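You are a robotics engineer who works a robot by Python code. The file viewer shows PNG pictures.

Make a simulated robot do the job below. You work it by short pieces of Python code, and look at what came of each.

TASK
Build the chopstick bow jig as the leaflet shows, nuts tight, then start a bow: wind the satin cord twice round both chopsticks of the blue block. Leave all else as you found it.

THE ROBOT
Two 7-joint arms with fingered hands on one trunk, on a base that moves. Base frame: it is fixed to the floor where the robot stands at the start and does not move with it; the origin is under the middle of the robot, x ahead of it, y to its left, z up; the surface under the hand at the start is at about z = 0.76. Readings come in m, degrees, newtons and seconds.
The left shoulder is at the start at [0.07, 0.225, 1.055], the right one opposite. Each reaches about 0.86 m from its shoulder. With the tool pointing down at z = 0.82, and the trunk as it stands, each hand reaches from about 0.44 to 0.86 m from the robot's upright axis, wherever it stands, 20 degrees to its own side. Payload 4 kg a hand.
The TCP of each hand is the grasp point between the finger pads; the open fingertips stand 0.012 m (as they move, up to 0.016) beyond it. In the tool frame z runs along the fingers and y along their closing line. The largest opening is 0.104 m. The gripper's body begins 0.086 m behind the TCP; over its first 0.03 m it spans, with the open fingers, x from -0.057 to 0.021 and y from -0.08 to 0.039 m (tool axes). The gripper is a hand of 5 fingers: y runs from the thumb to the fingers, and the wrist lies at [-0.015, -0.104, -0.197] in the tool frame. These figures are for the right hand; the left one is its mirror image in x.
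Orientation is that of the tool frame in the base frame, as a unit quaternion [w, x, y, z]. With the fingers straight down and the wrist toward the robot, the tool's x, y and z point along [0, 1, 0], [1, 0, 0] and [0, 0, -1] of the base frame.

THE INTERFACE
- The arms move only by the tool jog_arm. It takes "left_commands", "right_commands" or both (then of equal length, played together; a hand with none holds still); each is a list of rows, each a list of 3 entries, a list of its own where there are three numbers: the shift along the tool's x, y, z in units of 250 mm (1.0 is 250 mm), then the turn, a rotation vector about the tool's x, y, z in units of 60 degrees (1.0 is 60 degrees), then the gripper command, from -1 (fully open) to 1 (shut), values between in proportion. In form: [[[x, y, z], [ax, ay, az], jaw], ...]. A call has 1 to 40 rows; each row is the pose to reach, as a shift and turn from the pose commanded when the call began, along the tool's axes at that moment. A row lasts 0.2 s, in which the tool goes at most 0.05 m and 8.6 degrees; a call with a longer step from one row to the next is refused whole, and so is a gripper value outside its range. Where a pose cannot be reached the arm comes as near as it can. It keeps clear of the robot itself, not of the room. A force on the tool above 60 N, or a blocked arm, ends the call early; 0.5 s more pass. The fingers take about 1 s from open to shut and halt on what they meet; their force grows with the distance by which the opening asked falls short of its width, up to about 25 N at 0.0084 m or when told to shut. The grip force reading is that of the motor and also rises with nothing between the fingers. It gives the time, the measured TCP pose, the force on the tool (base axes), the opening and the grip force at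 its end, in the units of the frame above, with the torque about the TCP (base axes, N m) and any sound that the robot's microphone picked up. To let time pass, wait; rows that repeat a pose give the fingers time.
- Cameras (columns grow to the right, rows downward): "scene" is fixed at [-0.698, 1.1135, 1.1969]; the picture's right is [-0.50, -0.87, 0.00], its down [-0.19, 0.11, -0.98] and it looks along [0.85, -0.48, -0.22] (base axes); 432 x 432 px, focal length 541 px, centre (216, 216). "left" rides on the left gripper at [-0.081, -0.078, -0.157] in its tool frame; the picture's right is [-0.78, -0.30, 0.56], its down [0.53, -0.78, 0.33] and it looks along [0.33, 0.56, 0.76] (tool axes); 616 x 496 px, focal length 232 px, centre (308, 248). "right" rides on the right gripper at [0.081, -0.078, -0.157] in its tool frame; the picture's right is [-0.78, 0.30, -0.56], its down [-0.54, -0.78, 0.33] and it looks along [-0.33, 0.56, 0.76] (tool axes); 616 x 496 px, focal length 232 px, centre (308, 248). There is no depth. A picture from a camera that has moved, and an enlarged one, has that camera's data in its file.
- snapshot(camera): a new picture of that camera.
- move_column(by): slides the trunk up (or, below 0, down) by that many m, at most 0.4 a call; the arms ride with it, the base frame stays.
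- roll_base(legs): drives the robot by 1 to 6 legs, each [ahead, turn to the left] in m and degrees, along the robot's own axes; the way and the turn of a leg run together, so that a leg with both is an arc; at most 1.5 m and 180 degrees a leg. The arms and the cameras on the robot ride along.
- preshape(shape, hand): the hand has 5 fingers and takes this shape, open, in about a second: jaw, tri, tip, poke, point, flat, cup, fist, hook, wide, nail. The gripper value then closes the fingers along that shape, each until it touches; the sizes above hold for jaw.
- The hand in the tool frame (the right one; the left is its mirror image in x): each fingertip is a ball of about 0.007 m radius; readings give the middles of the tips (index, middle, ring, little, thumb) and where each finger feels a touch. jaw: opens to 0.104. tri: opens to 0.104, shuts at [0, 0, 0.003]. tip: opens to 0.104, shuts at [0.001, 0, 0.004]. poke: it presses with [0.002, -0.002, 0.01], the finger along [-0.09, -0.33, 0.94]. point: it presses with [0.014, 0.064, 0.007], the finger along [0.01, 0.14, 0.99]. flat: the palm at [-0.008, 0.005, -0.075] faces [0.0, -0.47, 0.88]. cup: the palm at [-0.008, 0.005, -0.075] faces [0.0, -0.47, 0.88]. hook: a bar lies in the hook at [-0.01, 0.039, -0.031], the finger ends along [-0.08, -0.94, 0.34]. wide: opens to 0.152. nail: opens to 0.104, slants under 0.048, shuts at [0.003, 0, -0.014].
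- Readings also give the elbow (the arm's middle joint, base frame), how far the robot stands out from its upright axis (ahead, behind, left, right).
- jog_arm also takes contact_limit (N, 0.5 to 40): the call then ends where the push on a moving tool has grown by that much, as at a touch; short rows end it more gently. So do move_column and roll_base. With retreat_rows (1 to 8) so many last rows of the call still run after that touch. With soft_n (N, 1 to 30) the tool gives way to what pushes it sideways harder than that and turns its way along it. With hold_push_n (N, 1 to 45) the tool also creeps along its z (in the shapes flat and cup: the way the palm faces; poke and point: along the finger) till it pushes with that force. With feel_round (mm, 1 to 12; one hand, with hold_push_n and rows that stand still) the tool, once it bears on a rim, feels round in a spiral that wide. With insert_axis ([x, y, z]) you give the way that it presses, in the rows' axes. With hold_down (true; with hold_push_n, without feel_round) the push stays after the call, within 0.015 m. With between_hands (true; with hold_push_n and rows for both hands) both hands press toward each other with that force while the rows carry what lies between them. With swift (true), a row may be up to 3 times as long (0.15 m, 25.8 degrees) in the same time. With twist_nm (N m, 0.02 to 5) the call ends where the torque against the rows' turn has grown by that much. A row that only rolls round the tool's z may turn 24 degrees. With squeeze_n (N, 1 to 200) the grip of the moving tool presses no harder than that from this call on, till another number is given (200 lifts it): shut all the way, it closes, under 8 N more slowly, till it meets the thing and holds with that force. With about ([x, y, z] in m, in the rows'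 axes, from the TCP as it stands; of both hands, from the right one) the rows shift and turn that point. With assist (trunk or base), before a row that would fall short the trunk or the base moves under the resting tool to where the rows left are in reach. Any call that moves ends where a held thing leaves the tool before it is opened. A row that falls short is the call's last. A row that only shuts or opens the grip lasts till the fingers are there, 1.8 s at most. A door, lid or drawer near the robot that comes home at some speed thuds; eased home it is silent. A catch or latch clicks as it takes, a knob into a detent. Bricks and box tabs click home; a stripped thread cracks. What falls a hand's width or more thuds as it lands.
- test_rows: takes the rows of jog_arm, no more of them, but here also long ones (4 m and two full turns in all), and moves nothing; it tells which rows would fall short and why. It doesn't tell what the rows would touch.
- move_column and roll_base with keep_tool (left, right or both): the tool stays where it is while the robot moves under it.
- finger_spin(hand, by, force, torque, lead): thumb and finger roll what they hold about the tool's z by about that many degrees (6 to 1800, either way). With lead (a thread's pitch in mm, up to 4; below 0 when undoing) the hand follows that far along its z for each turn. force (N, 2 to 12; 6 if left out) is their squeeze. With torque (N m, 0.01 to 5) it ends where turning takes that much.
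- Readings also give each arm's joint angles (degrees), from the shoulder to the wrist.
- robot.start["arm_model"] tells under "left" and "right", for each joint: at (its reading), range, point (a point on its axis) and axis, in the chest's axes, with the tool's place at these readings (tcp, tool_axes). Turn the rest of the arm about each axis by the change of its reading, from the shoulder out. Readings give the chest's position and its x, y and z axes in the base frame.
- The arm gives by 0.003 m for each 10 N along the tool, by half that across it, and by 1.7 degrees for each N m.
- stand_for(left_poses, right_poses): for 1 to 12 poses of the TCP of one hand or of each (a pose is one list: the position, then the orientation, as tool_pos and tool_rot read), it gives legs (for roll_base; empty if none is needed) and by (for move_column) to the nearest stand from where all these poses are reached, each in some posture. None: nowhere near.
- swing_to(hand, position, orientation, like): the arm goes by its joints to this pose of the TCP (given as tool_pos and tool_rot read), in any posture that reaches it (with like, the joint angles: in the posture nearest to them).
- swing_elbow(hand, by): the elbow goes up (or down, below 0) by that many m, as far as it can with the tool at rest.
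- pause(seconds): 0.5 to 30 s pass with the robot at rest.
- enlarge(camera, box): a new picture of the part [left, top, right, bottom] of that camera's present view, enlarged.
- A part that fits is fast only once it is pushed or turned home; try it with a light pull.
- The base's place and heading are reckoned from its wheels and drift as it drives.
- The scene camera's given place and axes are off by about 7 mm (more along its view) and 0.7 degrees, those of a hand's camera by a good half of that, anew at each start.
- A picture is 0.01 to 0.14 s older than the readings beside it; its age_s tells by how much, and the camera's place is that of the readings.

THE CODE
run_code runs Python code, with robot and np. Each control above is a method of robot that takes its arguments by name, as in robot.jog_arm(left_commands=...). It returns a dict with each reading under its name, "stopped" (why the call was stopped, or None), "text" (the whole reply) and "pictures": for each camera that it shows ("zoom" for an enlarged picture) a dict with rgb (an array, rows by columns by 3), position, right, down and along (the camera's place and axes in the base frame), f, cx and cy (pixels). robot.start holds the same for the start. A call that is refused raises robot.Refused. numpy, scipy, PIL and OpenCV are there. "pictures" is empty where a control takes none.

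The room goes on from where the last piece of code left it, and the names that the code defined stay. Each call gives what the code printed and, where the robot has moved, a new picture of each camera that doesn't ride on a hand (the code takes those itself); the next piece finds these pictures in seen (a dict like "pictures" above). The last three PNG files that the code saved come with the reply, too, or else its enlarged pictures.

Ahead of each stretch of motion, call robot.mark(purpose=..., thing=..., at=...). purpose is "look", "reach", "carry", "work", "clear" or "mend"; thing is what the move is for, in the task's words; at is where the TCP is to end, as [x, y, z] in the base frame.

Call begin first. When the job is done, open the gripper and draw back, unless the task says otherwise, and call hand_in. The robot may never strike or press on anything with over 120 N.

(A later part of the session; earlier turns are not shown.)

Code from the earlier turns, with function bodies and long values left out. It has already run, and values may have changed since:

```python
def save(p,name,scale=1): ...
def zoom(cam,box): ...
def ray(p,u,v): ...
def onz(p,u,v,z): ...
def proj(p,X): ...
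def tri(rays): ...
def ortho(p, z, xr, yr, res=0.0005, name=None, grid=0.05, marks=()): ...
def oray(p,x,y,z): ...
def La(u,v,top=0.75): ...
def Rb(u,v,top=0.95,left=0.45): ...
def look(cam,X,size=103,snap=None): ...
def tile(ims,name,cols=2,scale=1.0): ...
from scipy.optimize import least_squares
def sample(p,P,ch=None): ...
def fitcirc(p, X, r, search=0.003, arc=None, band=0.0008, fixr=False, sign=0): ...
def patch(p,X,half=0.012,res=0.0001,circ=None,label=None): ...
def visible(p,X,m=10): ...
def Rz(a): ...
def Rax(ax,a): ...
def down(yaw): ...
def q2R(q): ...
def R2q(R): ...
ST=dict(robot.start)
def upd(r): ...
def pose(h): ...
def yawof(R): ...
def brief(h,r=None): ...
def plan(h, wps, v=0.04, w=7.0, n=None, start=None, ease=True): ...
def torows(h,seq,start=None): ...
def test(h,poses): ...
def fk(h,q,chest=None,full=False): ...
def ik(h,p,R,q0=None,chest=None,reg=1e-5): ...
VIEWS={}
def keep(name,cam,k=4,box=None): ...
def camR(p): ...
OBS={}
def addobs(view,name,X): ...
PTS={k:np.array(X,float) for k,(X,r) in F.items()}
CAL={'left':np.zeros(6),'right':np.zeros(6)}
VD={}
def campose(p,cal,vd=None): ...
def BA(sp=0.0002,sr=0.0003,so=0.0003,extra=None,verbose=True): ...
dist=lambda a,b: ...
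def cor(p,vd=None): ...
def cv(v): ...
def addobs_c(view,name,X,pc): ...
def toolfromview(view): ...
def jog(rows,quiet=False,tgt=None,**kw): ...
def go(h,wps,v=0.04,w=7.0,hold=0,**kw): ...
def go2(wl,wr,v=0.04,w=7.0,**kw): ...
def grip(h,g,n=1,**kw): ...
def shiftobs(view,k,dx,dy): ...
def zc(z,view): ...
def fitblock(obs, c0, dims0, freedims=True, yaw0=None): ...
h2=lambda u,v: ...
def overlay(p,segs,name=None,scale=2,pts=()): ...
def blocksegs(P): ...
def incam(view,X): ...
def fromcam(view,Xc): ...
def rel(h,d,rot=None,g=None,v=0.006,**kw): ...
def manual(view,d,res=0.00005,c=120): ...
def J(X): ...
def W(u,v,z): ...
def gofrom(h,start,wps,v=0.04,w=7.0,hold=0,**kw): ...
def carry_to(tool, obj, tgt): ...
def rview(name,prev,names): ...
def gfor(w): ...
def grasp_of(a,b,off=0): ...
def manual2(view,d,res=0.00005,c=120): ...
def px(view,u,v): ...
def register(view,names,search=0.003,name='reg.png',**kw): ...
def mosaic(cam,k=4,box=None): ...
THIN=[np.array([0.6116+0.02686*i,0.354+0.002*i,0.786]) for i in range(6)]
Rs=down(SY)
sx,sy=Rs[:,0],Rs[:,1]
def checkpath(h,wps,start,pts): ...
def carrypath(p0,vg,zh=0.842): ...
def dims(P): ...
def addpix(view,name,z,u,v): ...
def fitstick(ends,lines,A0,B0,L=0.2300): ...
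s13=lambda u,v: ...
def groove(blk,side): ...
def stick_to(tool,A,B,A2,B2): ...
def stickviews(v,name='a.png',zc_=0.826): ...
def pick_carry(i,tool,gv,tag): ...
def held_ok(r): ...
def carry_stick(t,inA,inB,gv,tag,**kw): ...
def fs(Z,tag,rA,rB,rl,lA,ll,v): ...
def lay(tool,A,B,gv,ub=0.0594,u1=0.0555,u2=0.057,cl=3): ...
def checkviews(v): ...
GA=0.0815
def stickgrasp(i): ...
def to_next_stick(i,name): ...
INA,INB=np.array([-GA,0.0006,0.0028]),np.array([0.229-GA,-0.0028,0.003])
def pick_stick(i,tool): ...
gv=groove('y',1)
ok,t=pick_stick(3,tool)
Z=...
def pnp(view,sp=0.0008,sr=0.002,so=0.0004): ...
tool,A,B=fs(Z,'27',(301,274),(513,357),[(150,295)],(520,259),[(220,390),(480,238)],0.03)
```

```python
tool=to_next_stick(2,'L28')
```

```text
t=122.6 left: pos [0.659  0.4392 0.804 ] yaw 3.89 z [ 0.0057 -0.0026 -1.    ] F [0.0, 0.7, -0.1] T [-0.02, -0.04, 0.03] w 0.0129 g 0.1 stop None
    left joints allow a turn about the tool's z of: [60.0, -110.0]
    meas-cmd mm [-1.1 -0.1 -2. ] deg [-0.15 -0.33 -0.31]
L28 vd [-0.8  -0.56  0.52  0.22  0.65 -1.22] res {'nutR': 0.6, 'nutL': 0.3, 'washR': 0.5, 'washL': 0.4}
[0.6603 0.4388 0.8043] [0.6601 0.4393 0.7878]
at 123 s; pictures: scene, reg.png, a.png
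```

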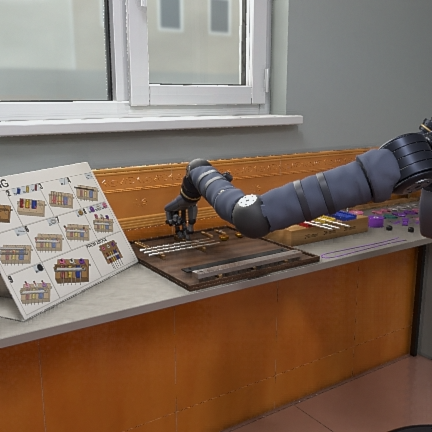

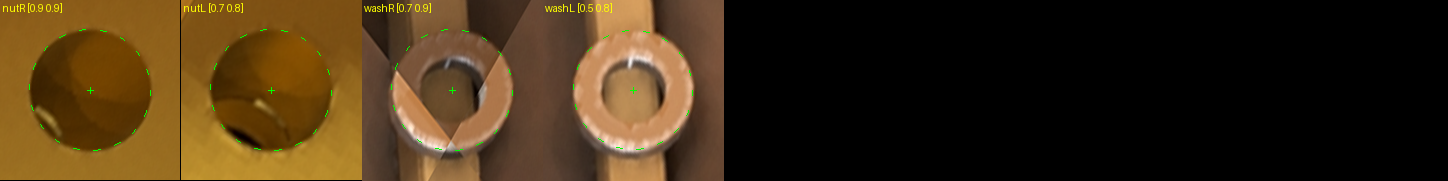

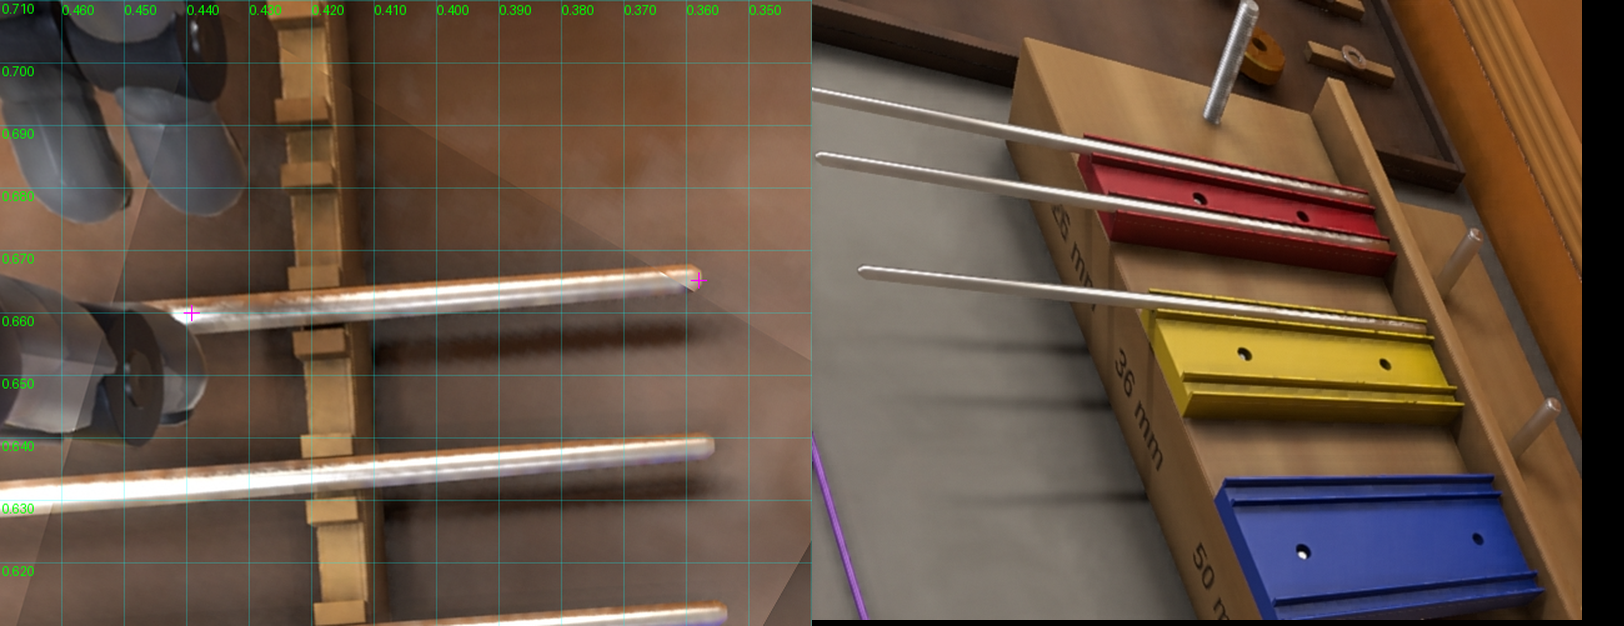

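```python
INA,INB=np.array([-GA,-0.0005,0.0015]),np.array([0.229-GA,0.0,0.004])
gv=groove('y',-1)
ok,t=pick_stick(2,tool)
if ok: Z=carry_stick(t,INA,INB,gv,'29',squeeze_n=8)
else: save(zoom('left',[240,220,360,317]),'a.png',1.5)
```

```text
t=123.8 left: pos [0.658 0.439 0.787] yaw 4.46 z [-0.0029  0.0027 -1.    ] F [-0.2, -0.1, 0.5] T [0.02, 0.02, -0.01] w 0.0129 g 0.1 stop None
    left joints allow a turn about the tool's z of: [60.0, -110.0]
    meas-cmd mm [-1.9 -0.9 -2.5] deg [ 0.01 -0.11 -0.09]
t=125.1 left: pos [0.6579 0.4389 0.7872] yaw 4.46 z [-0.0029  0.0027 -1.    ] F [-1.0, 0.7, 0.7] T [0.0, 0.01, 0.03] w 0.0 g 6.3 stop None
    left_mean force: [0.0, -0.1, 0.66] | left_touch: [[-0.0087, 0.0029, 0.0044], [0.0088, 0.0029, 0.0051], -, -, [0.0005, -0.002, 0.0058]] | right_mean force: [0.23, 0.06, 0.13] | left joints allow a turn about the tool's z of: [60.0, -110.0]
    meas-cmd mm [-2.  -1.  -2.3] deg [ 0.01 -0.11 -0.09]
at 125 s; pictures: scene, a.png
```

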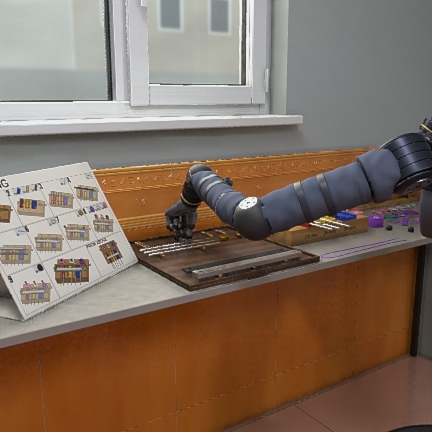

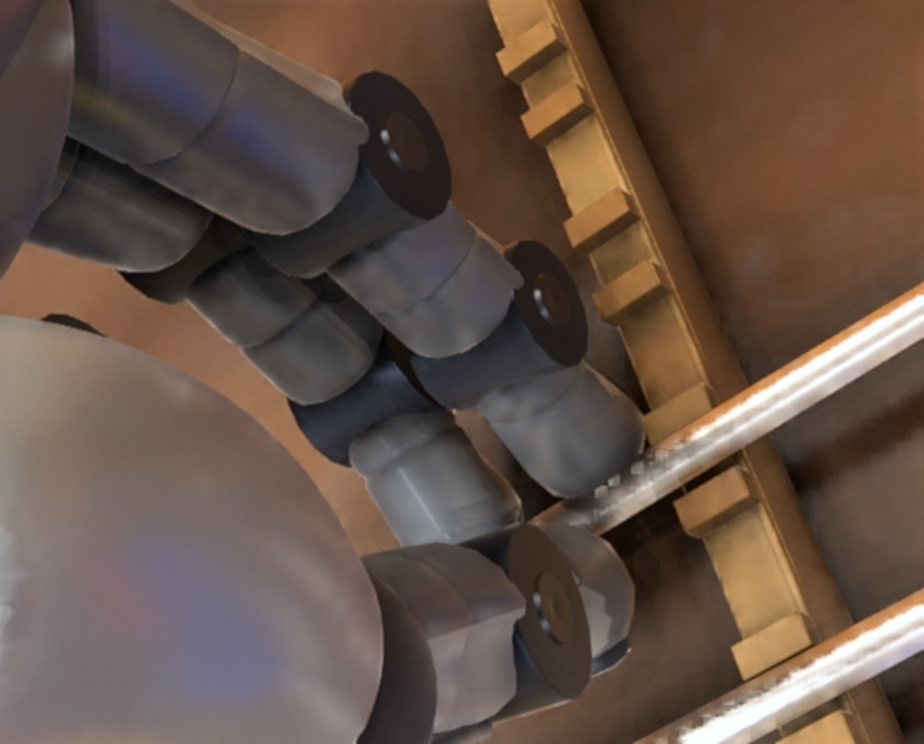

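```python
robot.mark(purpose='mend',thing='chopstick',at=(t[0]-[0,0,0.002]).tolist())
grip('left',gfor(0.010),quiet=True)
r=rel('left',sy*0.0008+[0,0,-0.0022],v=0.003,contact_limit=3)
r=grip('left',1.0,squeeze_n=6.5)
tz=[q[2] for q in r['left_touch'] if q]; print(tz,ST['left_fingertips'])
if held_ok(r) and np.mean(tz)<0.0042: Z=carry_stick(t,INA,INB,gv,'29',squeeze_n=8)
```

```text
t=127.0 left: pos [0.6602 0.4403 0.7853] yaw 4.46 z [-0.0029  0.0027 -1.    ] F [0.1, 0.1, 0.6] T [0.0, 0.0, -0.05] w 0.0114 g 0.0 stop None
    left joints allow a turn about the tool's z of: [60.0, -110.0]
    meas-cmd mm [-0.5  0.3 -2. ] deg [ 0.01 -0.11 -0.09]
t=127.9 left: pos [0.6605 0.4402 0.7857] yaw 4.46 z [-0.0029  0.0027 -1.    ] F [-1.1, 0.4, 0.4] T [-0.01, 0.01, -0.02] w 0.0002 g 6.2 stop None
    left_mean force: [-0.06, 0.08, 0.24] | left_touch: [[-0.0083, 0.002, 0.0045], [0.0089, 0.0017, 0.0035], -, -, [-0.0008, -0.0027, 0.004]] | right_mean force: [0.36, 0.23, 0.21] | left joints allow a turn about the tool's z of: [60.0, -110.0]
    meas-cmd mm [-0.2  0.2 -1.6] deg [ 0.01 -0.11 -0.09]
[0.0045, 0.0035, 0.004] [[-0.0086, 0.0074, 0.004], [0.0089, 0.0082, 0.0048], [0.0247, -0.0073, -0.0562], [0.0364, -0.008, -0.0621], [0.0001, -0.009, 0.0047]]
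t=132.4 left: pos [ 0.5297 -0.0192  0.8412] yaw -84.61 z [-0.0083  0.0056 -1.    ] F [0.3, -0.3, 0.5] T [0.01, 0.0, 0.0] w 0.0002 g 8.1 stop None
    left_touch: [[-0.0091, 0.002, 0.0026], [0.0092, 0.0014, 0.0044], -, -, [-0.0008, -0.0023, 0.0025]] | left joints allow a turn about the tool's z of: [130.0, -200.0]
    meas-cmd mm [0.2 0.8 0.5] deg [0.18 0.07 0.19]
R29 vd [-0.08 -1.04  0.8   0.03 -0.01  0.76] res {'studR': 0.7, 'spV': 0.1, 'spP': 0.2, 'yHf': 3.9, 'bHn': 0.9, 'bHf': 0.6}
R29 vd [ 0.02 -0.75  0.56 -0.09 -0.16 -0.1 ] res {'studR': 0.4, 'spV': 0.4, 'spP': 0.2, 'bHn': 0.2, 'bHf': 0.4}
L29 vd [ 0.18 -0.61 -1.   -0.69 -2.28  0.35] res {'spV': 0.3, 'spP': 4.7, 'rHn': 1.8, 'rHf': 2.0, 'yHn': 2.8, 'yHf': 2.2}
L29 vd [ 0.44 -0.6  -0.71 -0.19 -0.6  -0.25] res {'spV': 1.6, 'rHn': 1.2, 'rHf': 1.9, 'yHn': 2.5, 'yHf': 1.2}
at 132 s; pictures: scene, reg.png, a.png
```

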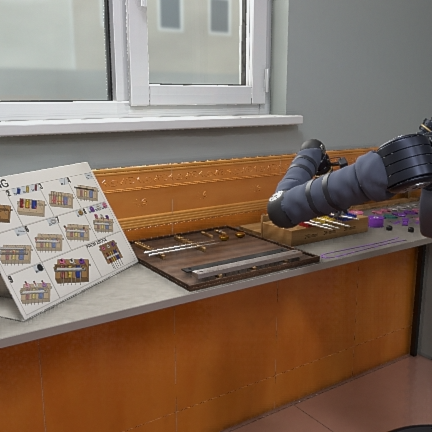

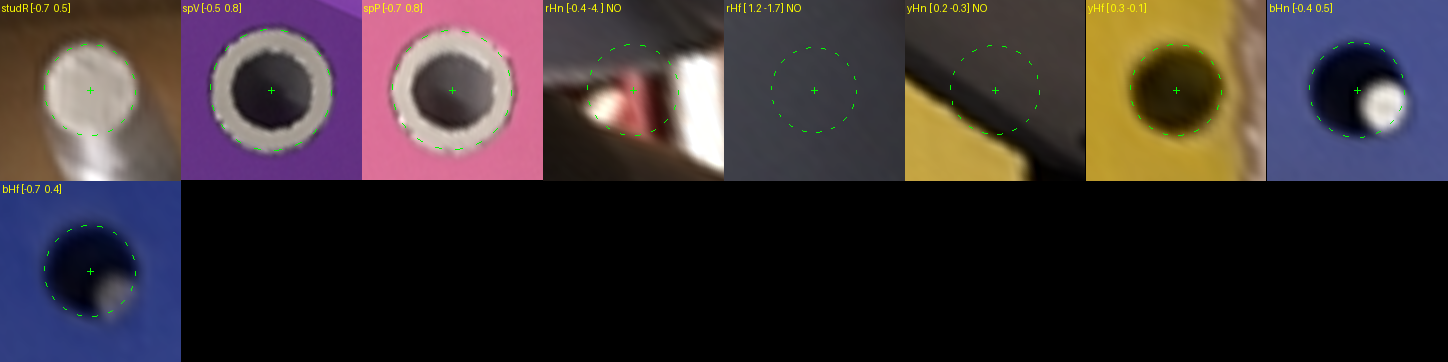

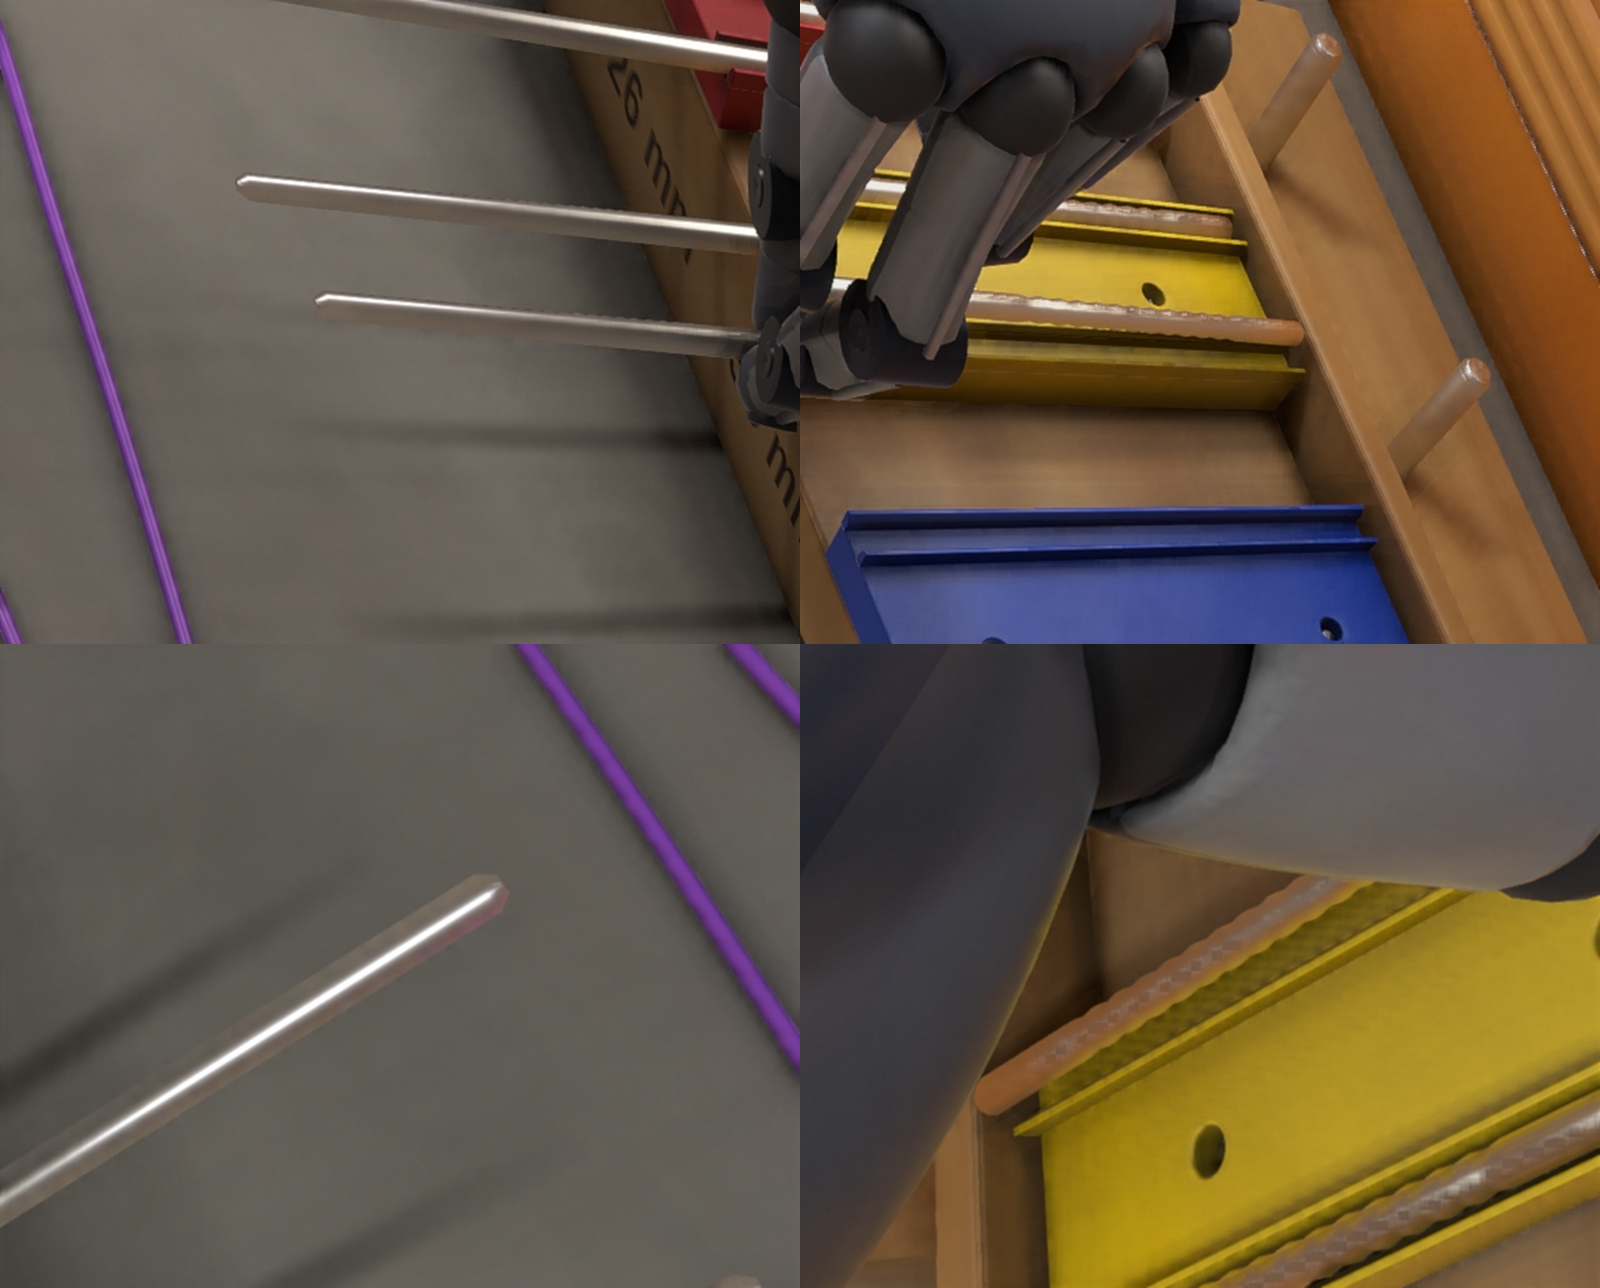

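```python
tool,A,B=fs(Z,'29',(315,303),(504,334),[(180,305)],(506,243),[(220,432),(500,256)],-0.006)
print(gv(-0.074),gv(0.06))
def lay(tool,A,B,gv,ub=0.0590,u1=0.054,u2=0.0545,cl=3):
    L=np.linalg.norm(A-B)
    def at(u,zb,za): return stick_to(tool,A,B,W(u-L,gv(u-L),za),W(u,gv(u),zb))
    a=at(u1,0.8310,0.8355); b=at(u2,0.8245,0.827); c=at(ub,0.8238,0.8245)
    return gofrom('left',tool,[(*a,None,0.002),(*b,None,0.0025),(*c,None,0.002)],w=0.6,hold=1,contact_limit=cl)
r=lay(tool,A,B,gv)
checkviews(-0.006)
```

```text
thin [-0.1707 -0.0085  0.8424] thick [ 0.0588 -0.0058  0.8333] len 0.2298 res [-1.5  0.3 -1.   0.2 -0.3  0.3  0.6 -0.6  0.6  0.4]
in hand [-0.0812 -0.0006 -0.0016] [0.1485 0.0002 0.0061]
-0.006852140427678403 -0.006206617000307533
t=135.0 left: pos [ 0.5293 -0.0199  0.8251] yaw -85.07 z [ 0.0339  0.0035 -0.9994] F [0.0, 1.2, 1.5] T [0.01, -0.01, 0.02] w 0.0002 g 7.8 stop None
    left_touch: [[-0.009, 0.0023, 0.0047], [0.0086, 0.0013, 0.0026], -, -, [-0.0003, -0.0027, 0.0036]] | left joints allow a turn about the tool's z of: [140.0, -190.0]
    meas-cmd mm [-0.1 -0.5 -0.7] deg [-0.11 -0.26  0.13]
at 135 s; pictures: scene, a.png
```

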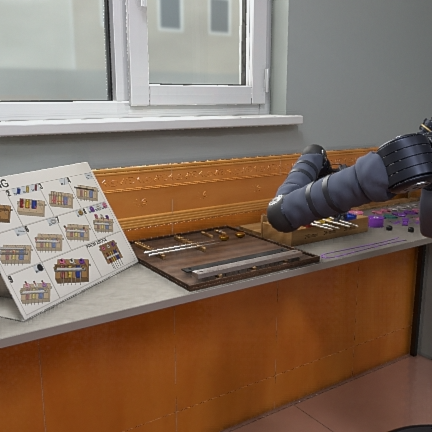

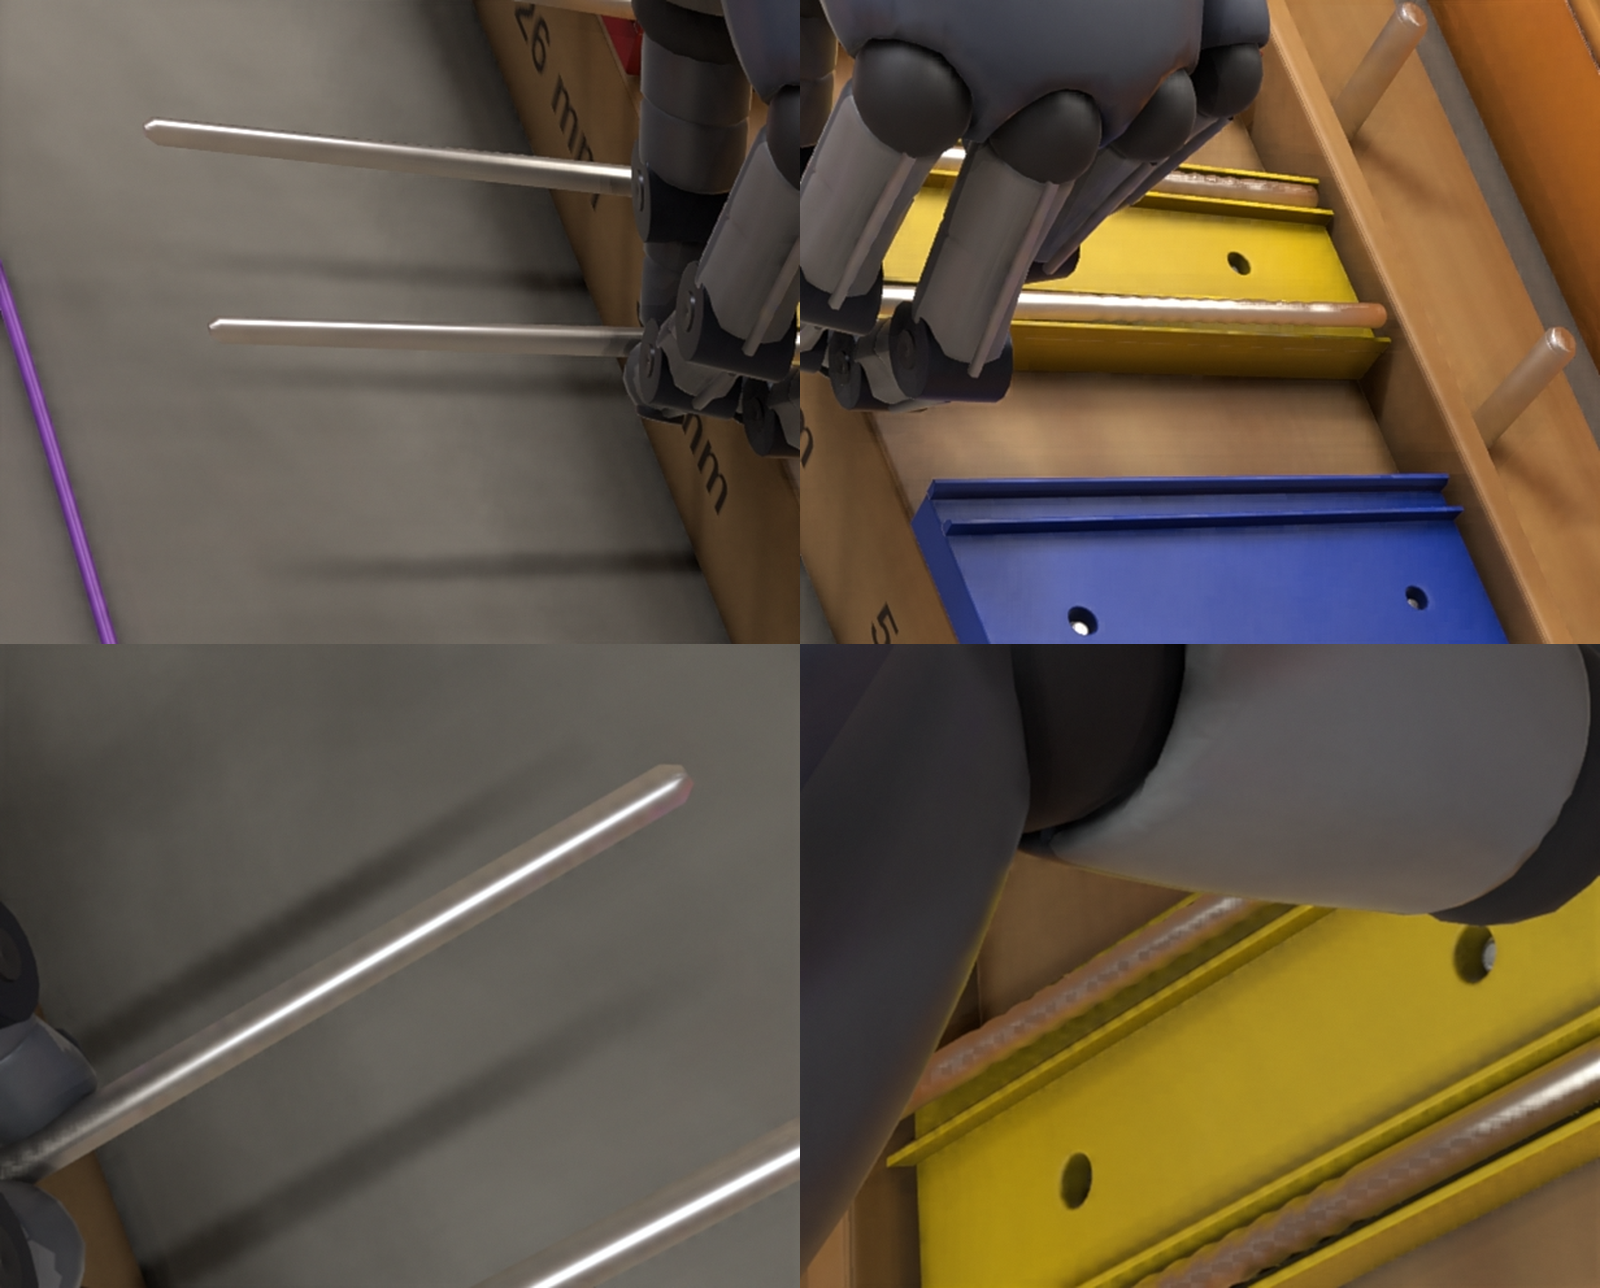

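```python
def refit(tag,v,rA,rB,rl,lA,ll):
    Z=[look('right',W(-0.14,v,0.826),103),look('right',W(0.01,v,0.826),103),look('left',W(-0.14,v,0.826),103),look('left',W(0.0,v,0.826),103)]
    rview('R'+tag,'',['studR','spV','spP','bHn','bHf'])
    keep('L'+tag,'left'); register('L'+tag,['studL','spV','rHn','rHf','yHn','yHf','bHn','bHf'],name=None)
    return fs(Z,tag,rA,rB,rl,lA,ll,v)
tool,A,B=refit('30',-0.006,(208,328),(586,315),[(230,305)],(690,135),[(150,428),(400,276)])
```

```text
R30 vd [ 0.07 -0.85  0.47 -0.1  -0.11 -0.23] res {'studR': 0.4, 'spV': 0.3, 'spP': 0.2, 'bHn': 0.2, 'bHf': 0.4}
L30 vd [ 0.07  0.7  -0.44  1.8   2.99  2.52] res {'spV': 1.4, 'rHn': 0.8, 'rHf': 2.3, 'yHn': 4.6, 'yHf': 2.0, 'bHn': 21.2}
L30 vd [-0.05  0.96 -1.21  1.63  0.45  1.35] res {'spV': 1.4, 'rHn': 1.3, 'rHf': 1.9, 'yHn': 3.0, 'yHf': 1.4}
thin [-0.1708 -0.0062  0.8217] thick [ 0.0586 -0.0073  0.831 ] len 0.2296 res [-0.8  0.2 -0.7 -0.2 -0.1  0.3  0.5 -2.1  2.5  0.1]
in hand [-0.081  -0.0016  0.0017] [ 0.1486  0.0011 -0.0001]
at 135 s; pictures: reg.png
```

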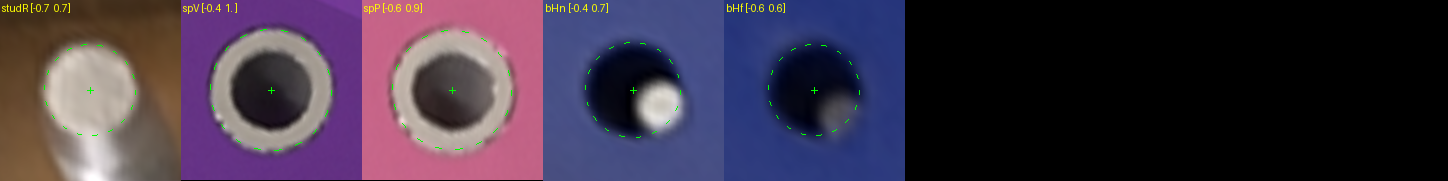

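```python
L=0.2296
c=stick_to(tool,A,B,W(0.0583-L,gv(0.0583-L),0.8252),W(0.0583,gv(0.0583),0.8255))
r=gofrom('left',tool,[(*c,None,0.002)],w=1.0,hold=1)
tool=to_next_stick(1,'L31')
```

```text
t=136.1 left: pos [ 0.5289 -0.0213  0.8263] yaw -84.73 z [-0.002  -0.0001 -1.    ] F [0.7, -0.1, 0.8] T [-0.01, -0.03, 0.03] w 0.0002 g 8.3 stop None
    left_touch: [[-0.0081, 0.0013, 0.004], [0.0086, 0.002, 0.0031], -, -, [0.0008, -0.0027, 0.003]] | left joints allow a turn about the tool's z of: [130.0, -200.0]
    meas-cmd mm [-0.1 -1.6  0.2] deg [-0.13 -0.45 -0.09]
t=141.7 left: pos [0.6321 0.4379 0.8037] yaw 4.13 z [-0.0085 -0.0003 -1.    ] F [-0.9, -0.1, 1.1] T [0.04, 0.04, -0.01] w 0.0124 g 0.0 stop None
    left joints allow a turn about the tool's z of: [80.0, -120.0]
    meas-cmd mm [-0.5 -1.2 -2.4] deg [-0.15  0.03 -0.15]
L31 vd [-0.81  0.24  0.92 -0.29  0.14 -0.28] res {'nutR': 0.3, 'nutL': 0.2, 'washR': 0.1, 'washL': 0.2}
[0.6327 0.4386 0.8055] [0.6333 0.4373 0.7878]
at 142 s; pictures: scene, reg.png, a.png
```

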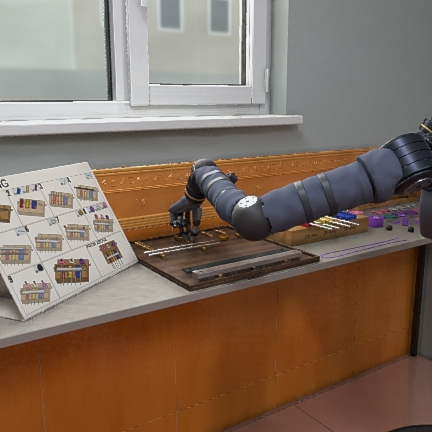

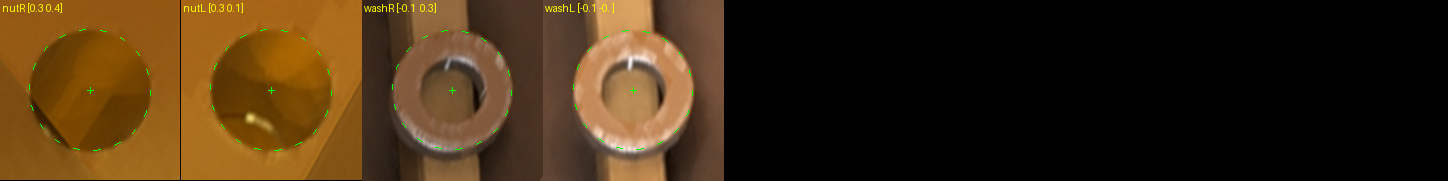

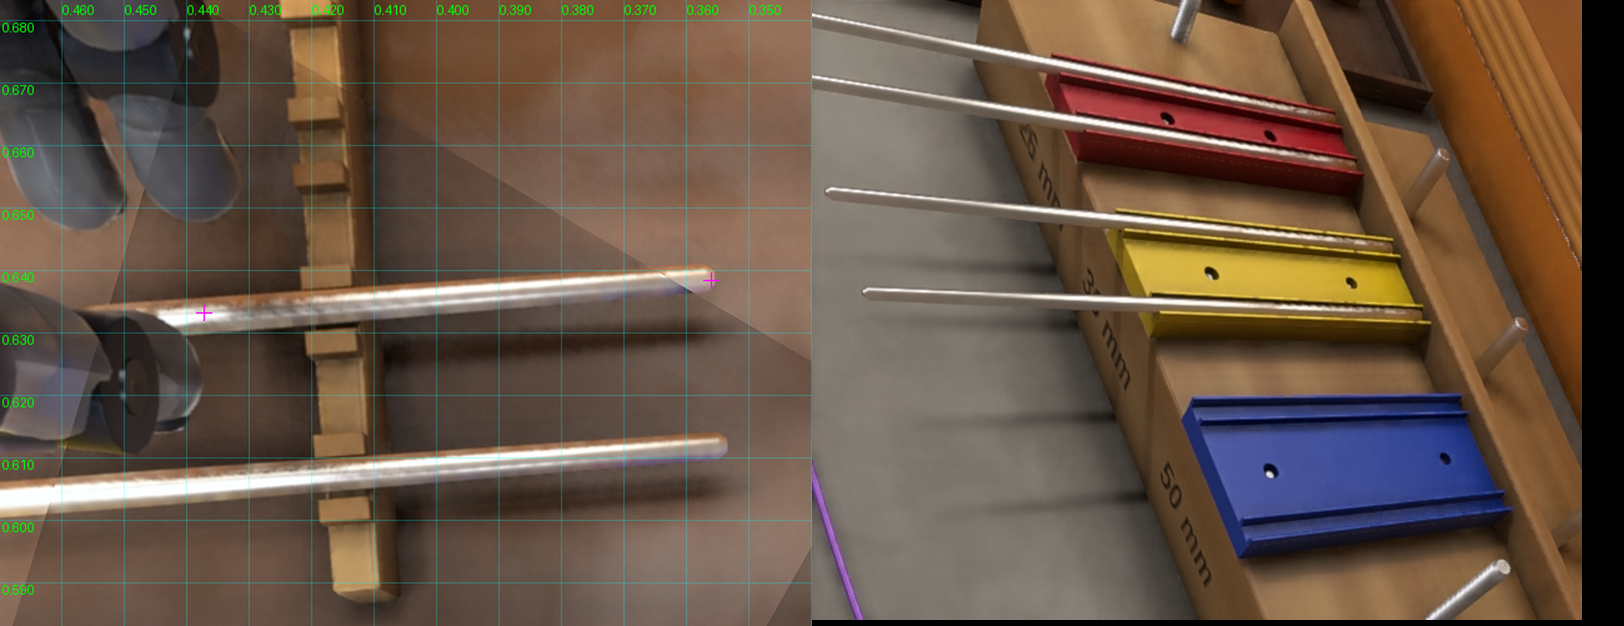

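```python
def refresh(tag,ks):
    rview('R'+tag,'',['studR','spV','spP','nutL','washL','washR','studL'])
    pc=cv('R'+tag)
    for k in ks:
        C,rr,e=fitcirc(pc,PTS[k],0.0031,search=0.0015,band=0.0004,sign=1); print(k,np.round((J(C)-J(PTS[k]))*1000,1),round(rr*2000,2),round(e*1000,3))
        if abs(rr/0.0031-1)<0.06 and e<0.00008:
            PTS[k]=C
            for key in[q for q in OBS if q[1]==k]: del OBS[key]
refresh('31',['rHn','rHf','yHn','yHf','bHn','bHf'])
def stickgrasp(i): return THIN[i]+sx*GA+sy*0.0008+np.array([0,0,0.0008])
def pick_stick(i,tool):
    gs=stickgrasp(i)
    gofrom('left',tool,[(gs+[0,0,0.011],Rs,None,0.005),(gs,Rs,None,0.005)],contact_limit=3)
    r=grip('left',1.0,squeeze_n=6.5)
    return held_ok(r) and np.mean([q[2] for q in r['left_touch'] if q])<0.0045,(gs,Rs)
gv=groove('b',1)
ok,t=pick_stick(1,tool)
if ok: Z=carry_stick(t,INA,INB,gv,'32',squeeze_n=8)
else: save(zoom('left',[240,220,360,317]),'a.png',1.5)
```

```text
R31 vd [-0.15 -1.02  0.79  0.37 -0.32 -0.28] res {'studR': 0.4, 'spV': 0.1, 'spP': 0.1, 'nutL': 0.5, 'washL': 0.4, 'washR': 0.3, 'studL': 0.4}
rHn [ 0.7 -0.   0. ] 6.07 0.049
rHf [0.6 0.2 0. ] 5.98 0.051
yHn [ 0.7 -0.3  0. ] 6.16 0.045
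yHf [0.8 0.2 0. ] 5.97 0.052
bHn [-0.   0.1  0. ] 6.26 0.044
bHf [ 0.1 -0.1  0. ] 6.1 0.078
t=143.0 left: pos [0.6328 0.4374 0.7862] yaw 4.13 z [-0.0014 -0.0015 -1.    ] F [0.3, 1.0, 0.2] T [-0.02, 0.02, 0.03] w 0.0124 g 0.1 stop None
    left joints allow a turn about the tool's z of: [80.0, -120.0]
    meas-cmd mm [-0.4 -0.5 -1.1] deg [-0.09  0.09 -0.18]
t=144.3 left: pos [0.6331 0.4382 0.7859] yaw 4.13 z [ 0.0001 -0.0028 -1.    ] F [0.2, -0.4, 0.4] T [0.02, 0.0, -0.04] w 0.0 g 6.1 stop None
    left_mean force: [-0.04, 0.02, 0.29] | left_touch: [[-0.0078, 0.003, 0.0035], [0.0075, 0.0034, 0.0034], -, -, [0.0007, -0.0025, 0.0038]] | right_mean force: [0.02, -0.09, 0.1] | left joints allow a turn about the tool's z of: [80.0, -120.0]
    meas-cmd mm [-0.1  0.3 -1.4] deg [-0.16  0.01 -0.18]
t=148.8 left: pos [ 0.5304 -0.0672  0.8405] yaw -85.53 z [-0.0021  0.0019 -1.    ] F [1.1, 0.0, -0.3] T [0.02, 0.01, -0.04] w 0.0002 g 8.4 stop None
    left_touch: [[-0.0089, 0.0024, 0.0033], [0.0097, 0.0012, 0.0041], -, -, [0.0003, -0.0017, 0.0033]] | left joints allow a turn about the tool's z of: [80.0, -180.0]
    meas-cmd mm [ 0.1 -2.  -1.8] deg [ 0.12  0.01 -0.07]
R32 vd [ 0.04 -0.98  0.55  0.09 -0.04 -0.33] res {'studR': 0.4, 'spV': 0.3, 'spP': 0.5, 'yHn': 0.4, 'bHn': 0.4, 'bHf': 0.8}
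L32 vd [ 0.49 -0.84  0.89  3.09  1.27  0.34] res {'spV': 1.9, 'spP': 13.7, 'yHn': 0.6, 'yHf': 0.7, 'bHf': 1.7}
L32 vd [ 0.21 -0.29  0.31  1.12 -1.17 -0.91] res {'spV': 0.6, 'yHn': 0.3, 'yHf': 0.1, 'bHf': 0.8}
at 149 s; pictures: scene, reg.png, a.png
```

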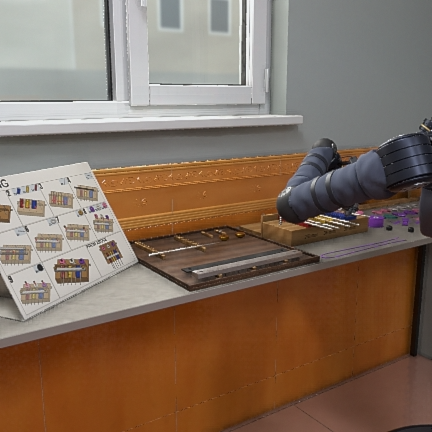

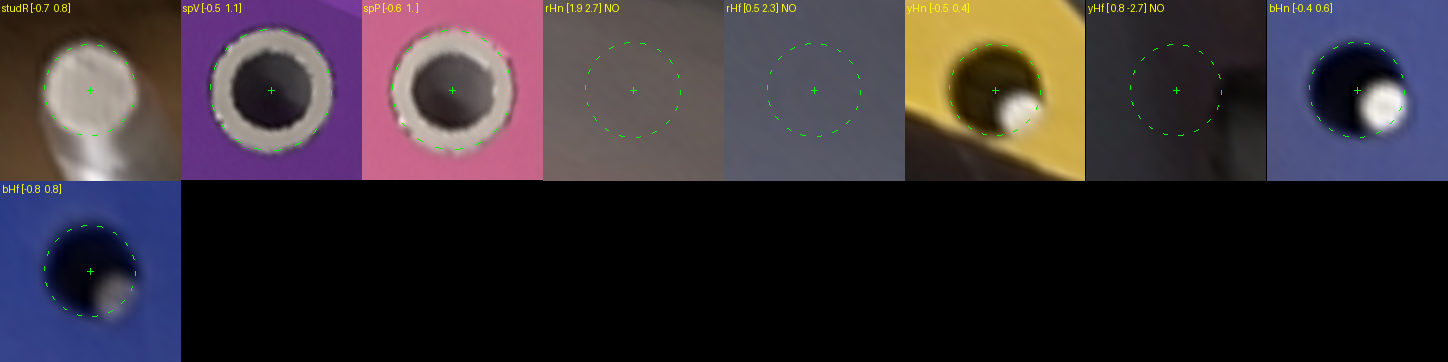

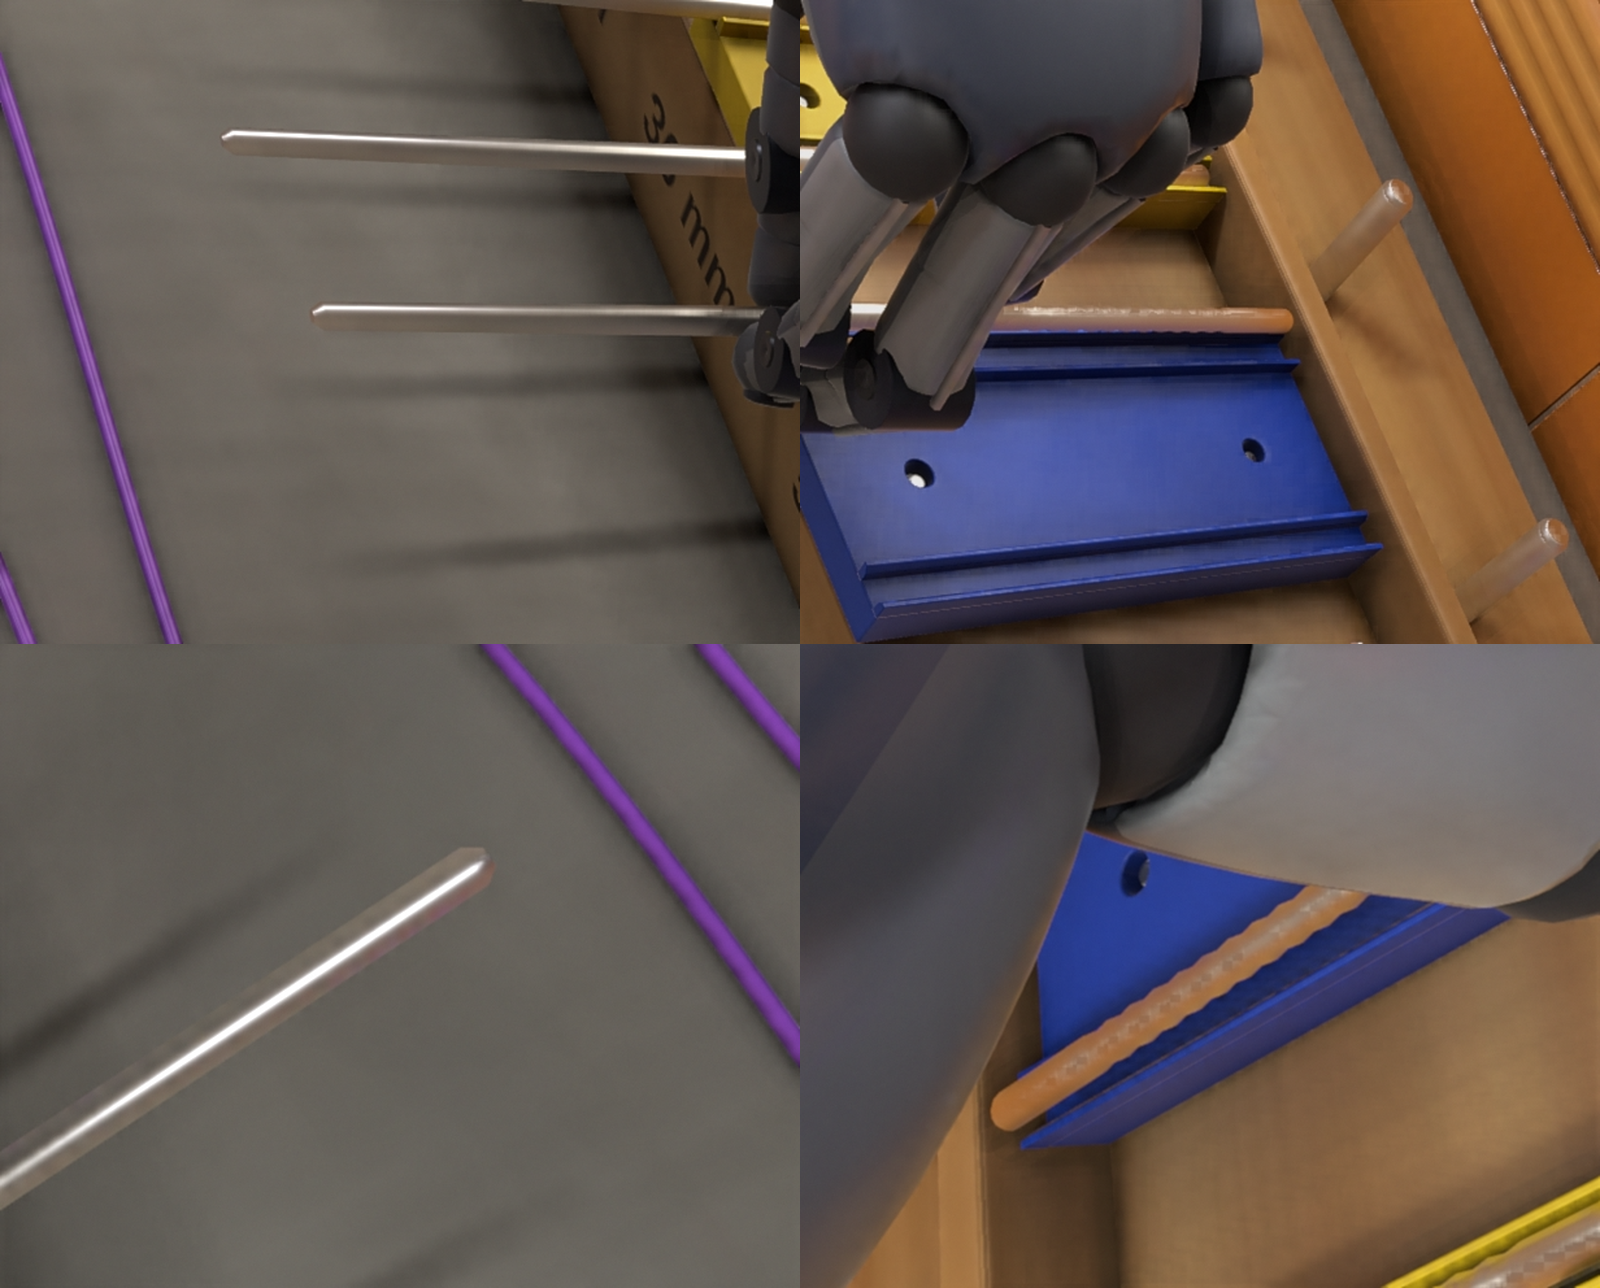

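```python
tool,A,B=fs(Z,'32',(311,316),(493,321),[(210,320)],(491,215),[(230,454),(510,266)],-0.053)
print(gv(-0.074),gv(0.06))
def lay(tool,A,B,gv,ub=0.0590,u1=0.054,u2=0.0545,cl=3):
    L=np.linalg.norm(A-B)
    def at(u,zb,za): return stick_to(tool,A,B,W(u-L,gv(u-L),za),W(u,gv(u),zb))
    a=at(u1,0.8310,0.8365); b=at(u2,0.8245,0.829); c=at(ub,0.8238,0.8268)
    return gofrom('left',tool,[(*a,None,0.002),(*b,None,0.0025),(*c,None,0.002)],w=0.6,hold=1,contact_limit=cl)
r=lay(tool,A,B,gv)
checkviews(-0.053)
```

```text
thin [-0.1732 -0.0551  0.8448] thick [ 0.0562 -0.0514  0.8334] len 0.2297 res [ 1.   0.3  0.5 -0.3 -0.2  0.8  1.2 -0.9  1.   0.3]
in hand [-0.0813  0.0015 -0.0024] [ 0.1482 -0.0023  0.0086]
-0.052993582341597255 -0.053342958584441956
t=151.2 left: pos [ 0.5327 -0.0661  0.8258] yaw -86.56 z [ 0.0341 -0.001  -0.9994] F [-1.0, -0.4, 0.7] T [-0.02, -0.03, 0.02] w 0.0005 g 8.2 stop None
    left_touch: [[-0.009, 0.0028, 0.004], [0.0088, 0.002, 0.004], -, -, [-0.0005, -0.0038, 0.0035]] | left joints allow a turn about the tool's z of: [90.0, -190.0]
    meas-cmd mm [-0.1 -1.9 -1.4] deg [-0.18  0.04 -0.04]
at 151 s; pictures: scene, a.png
```

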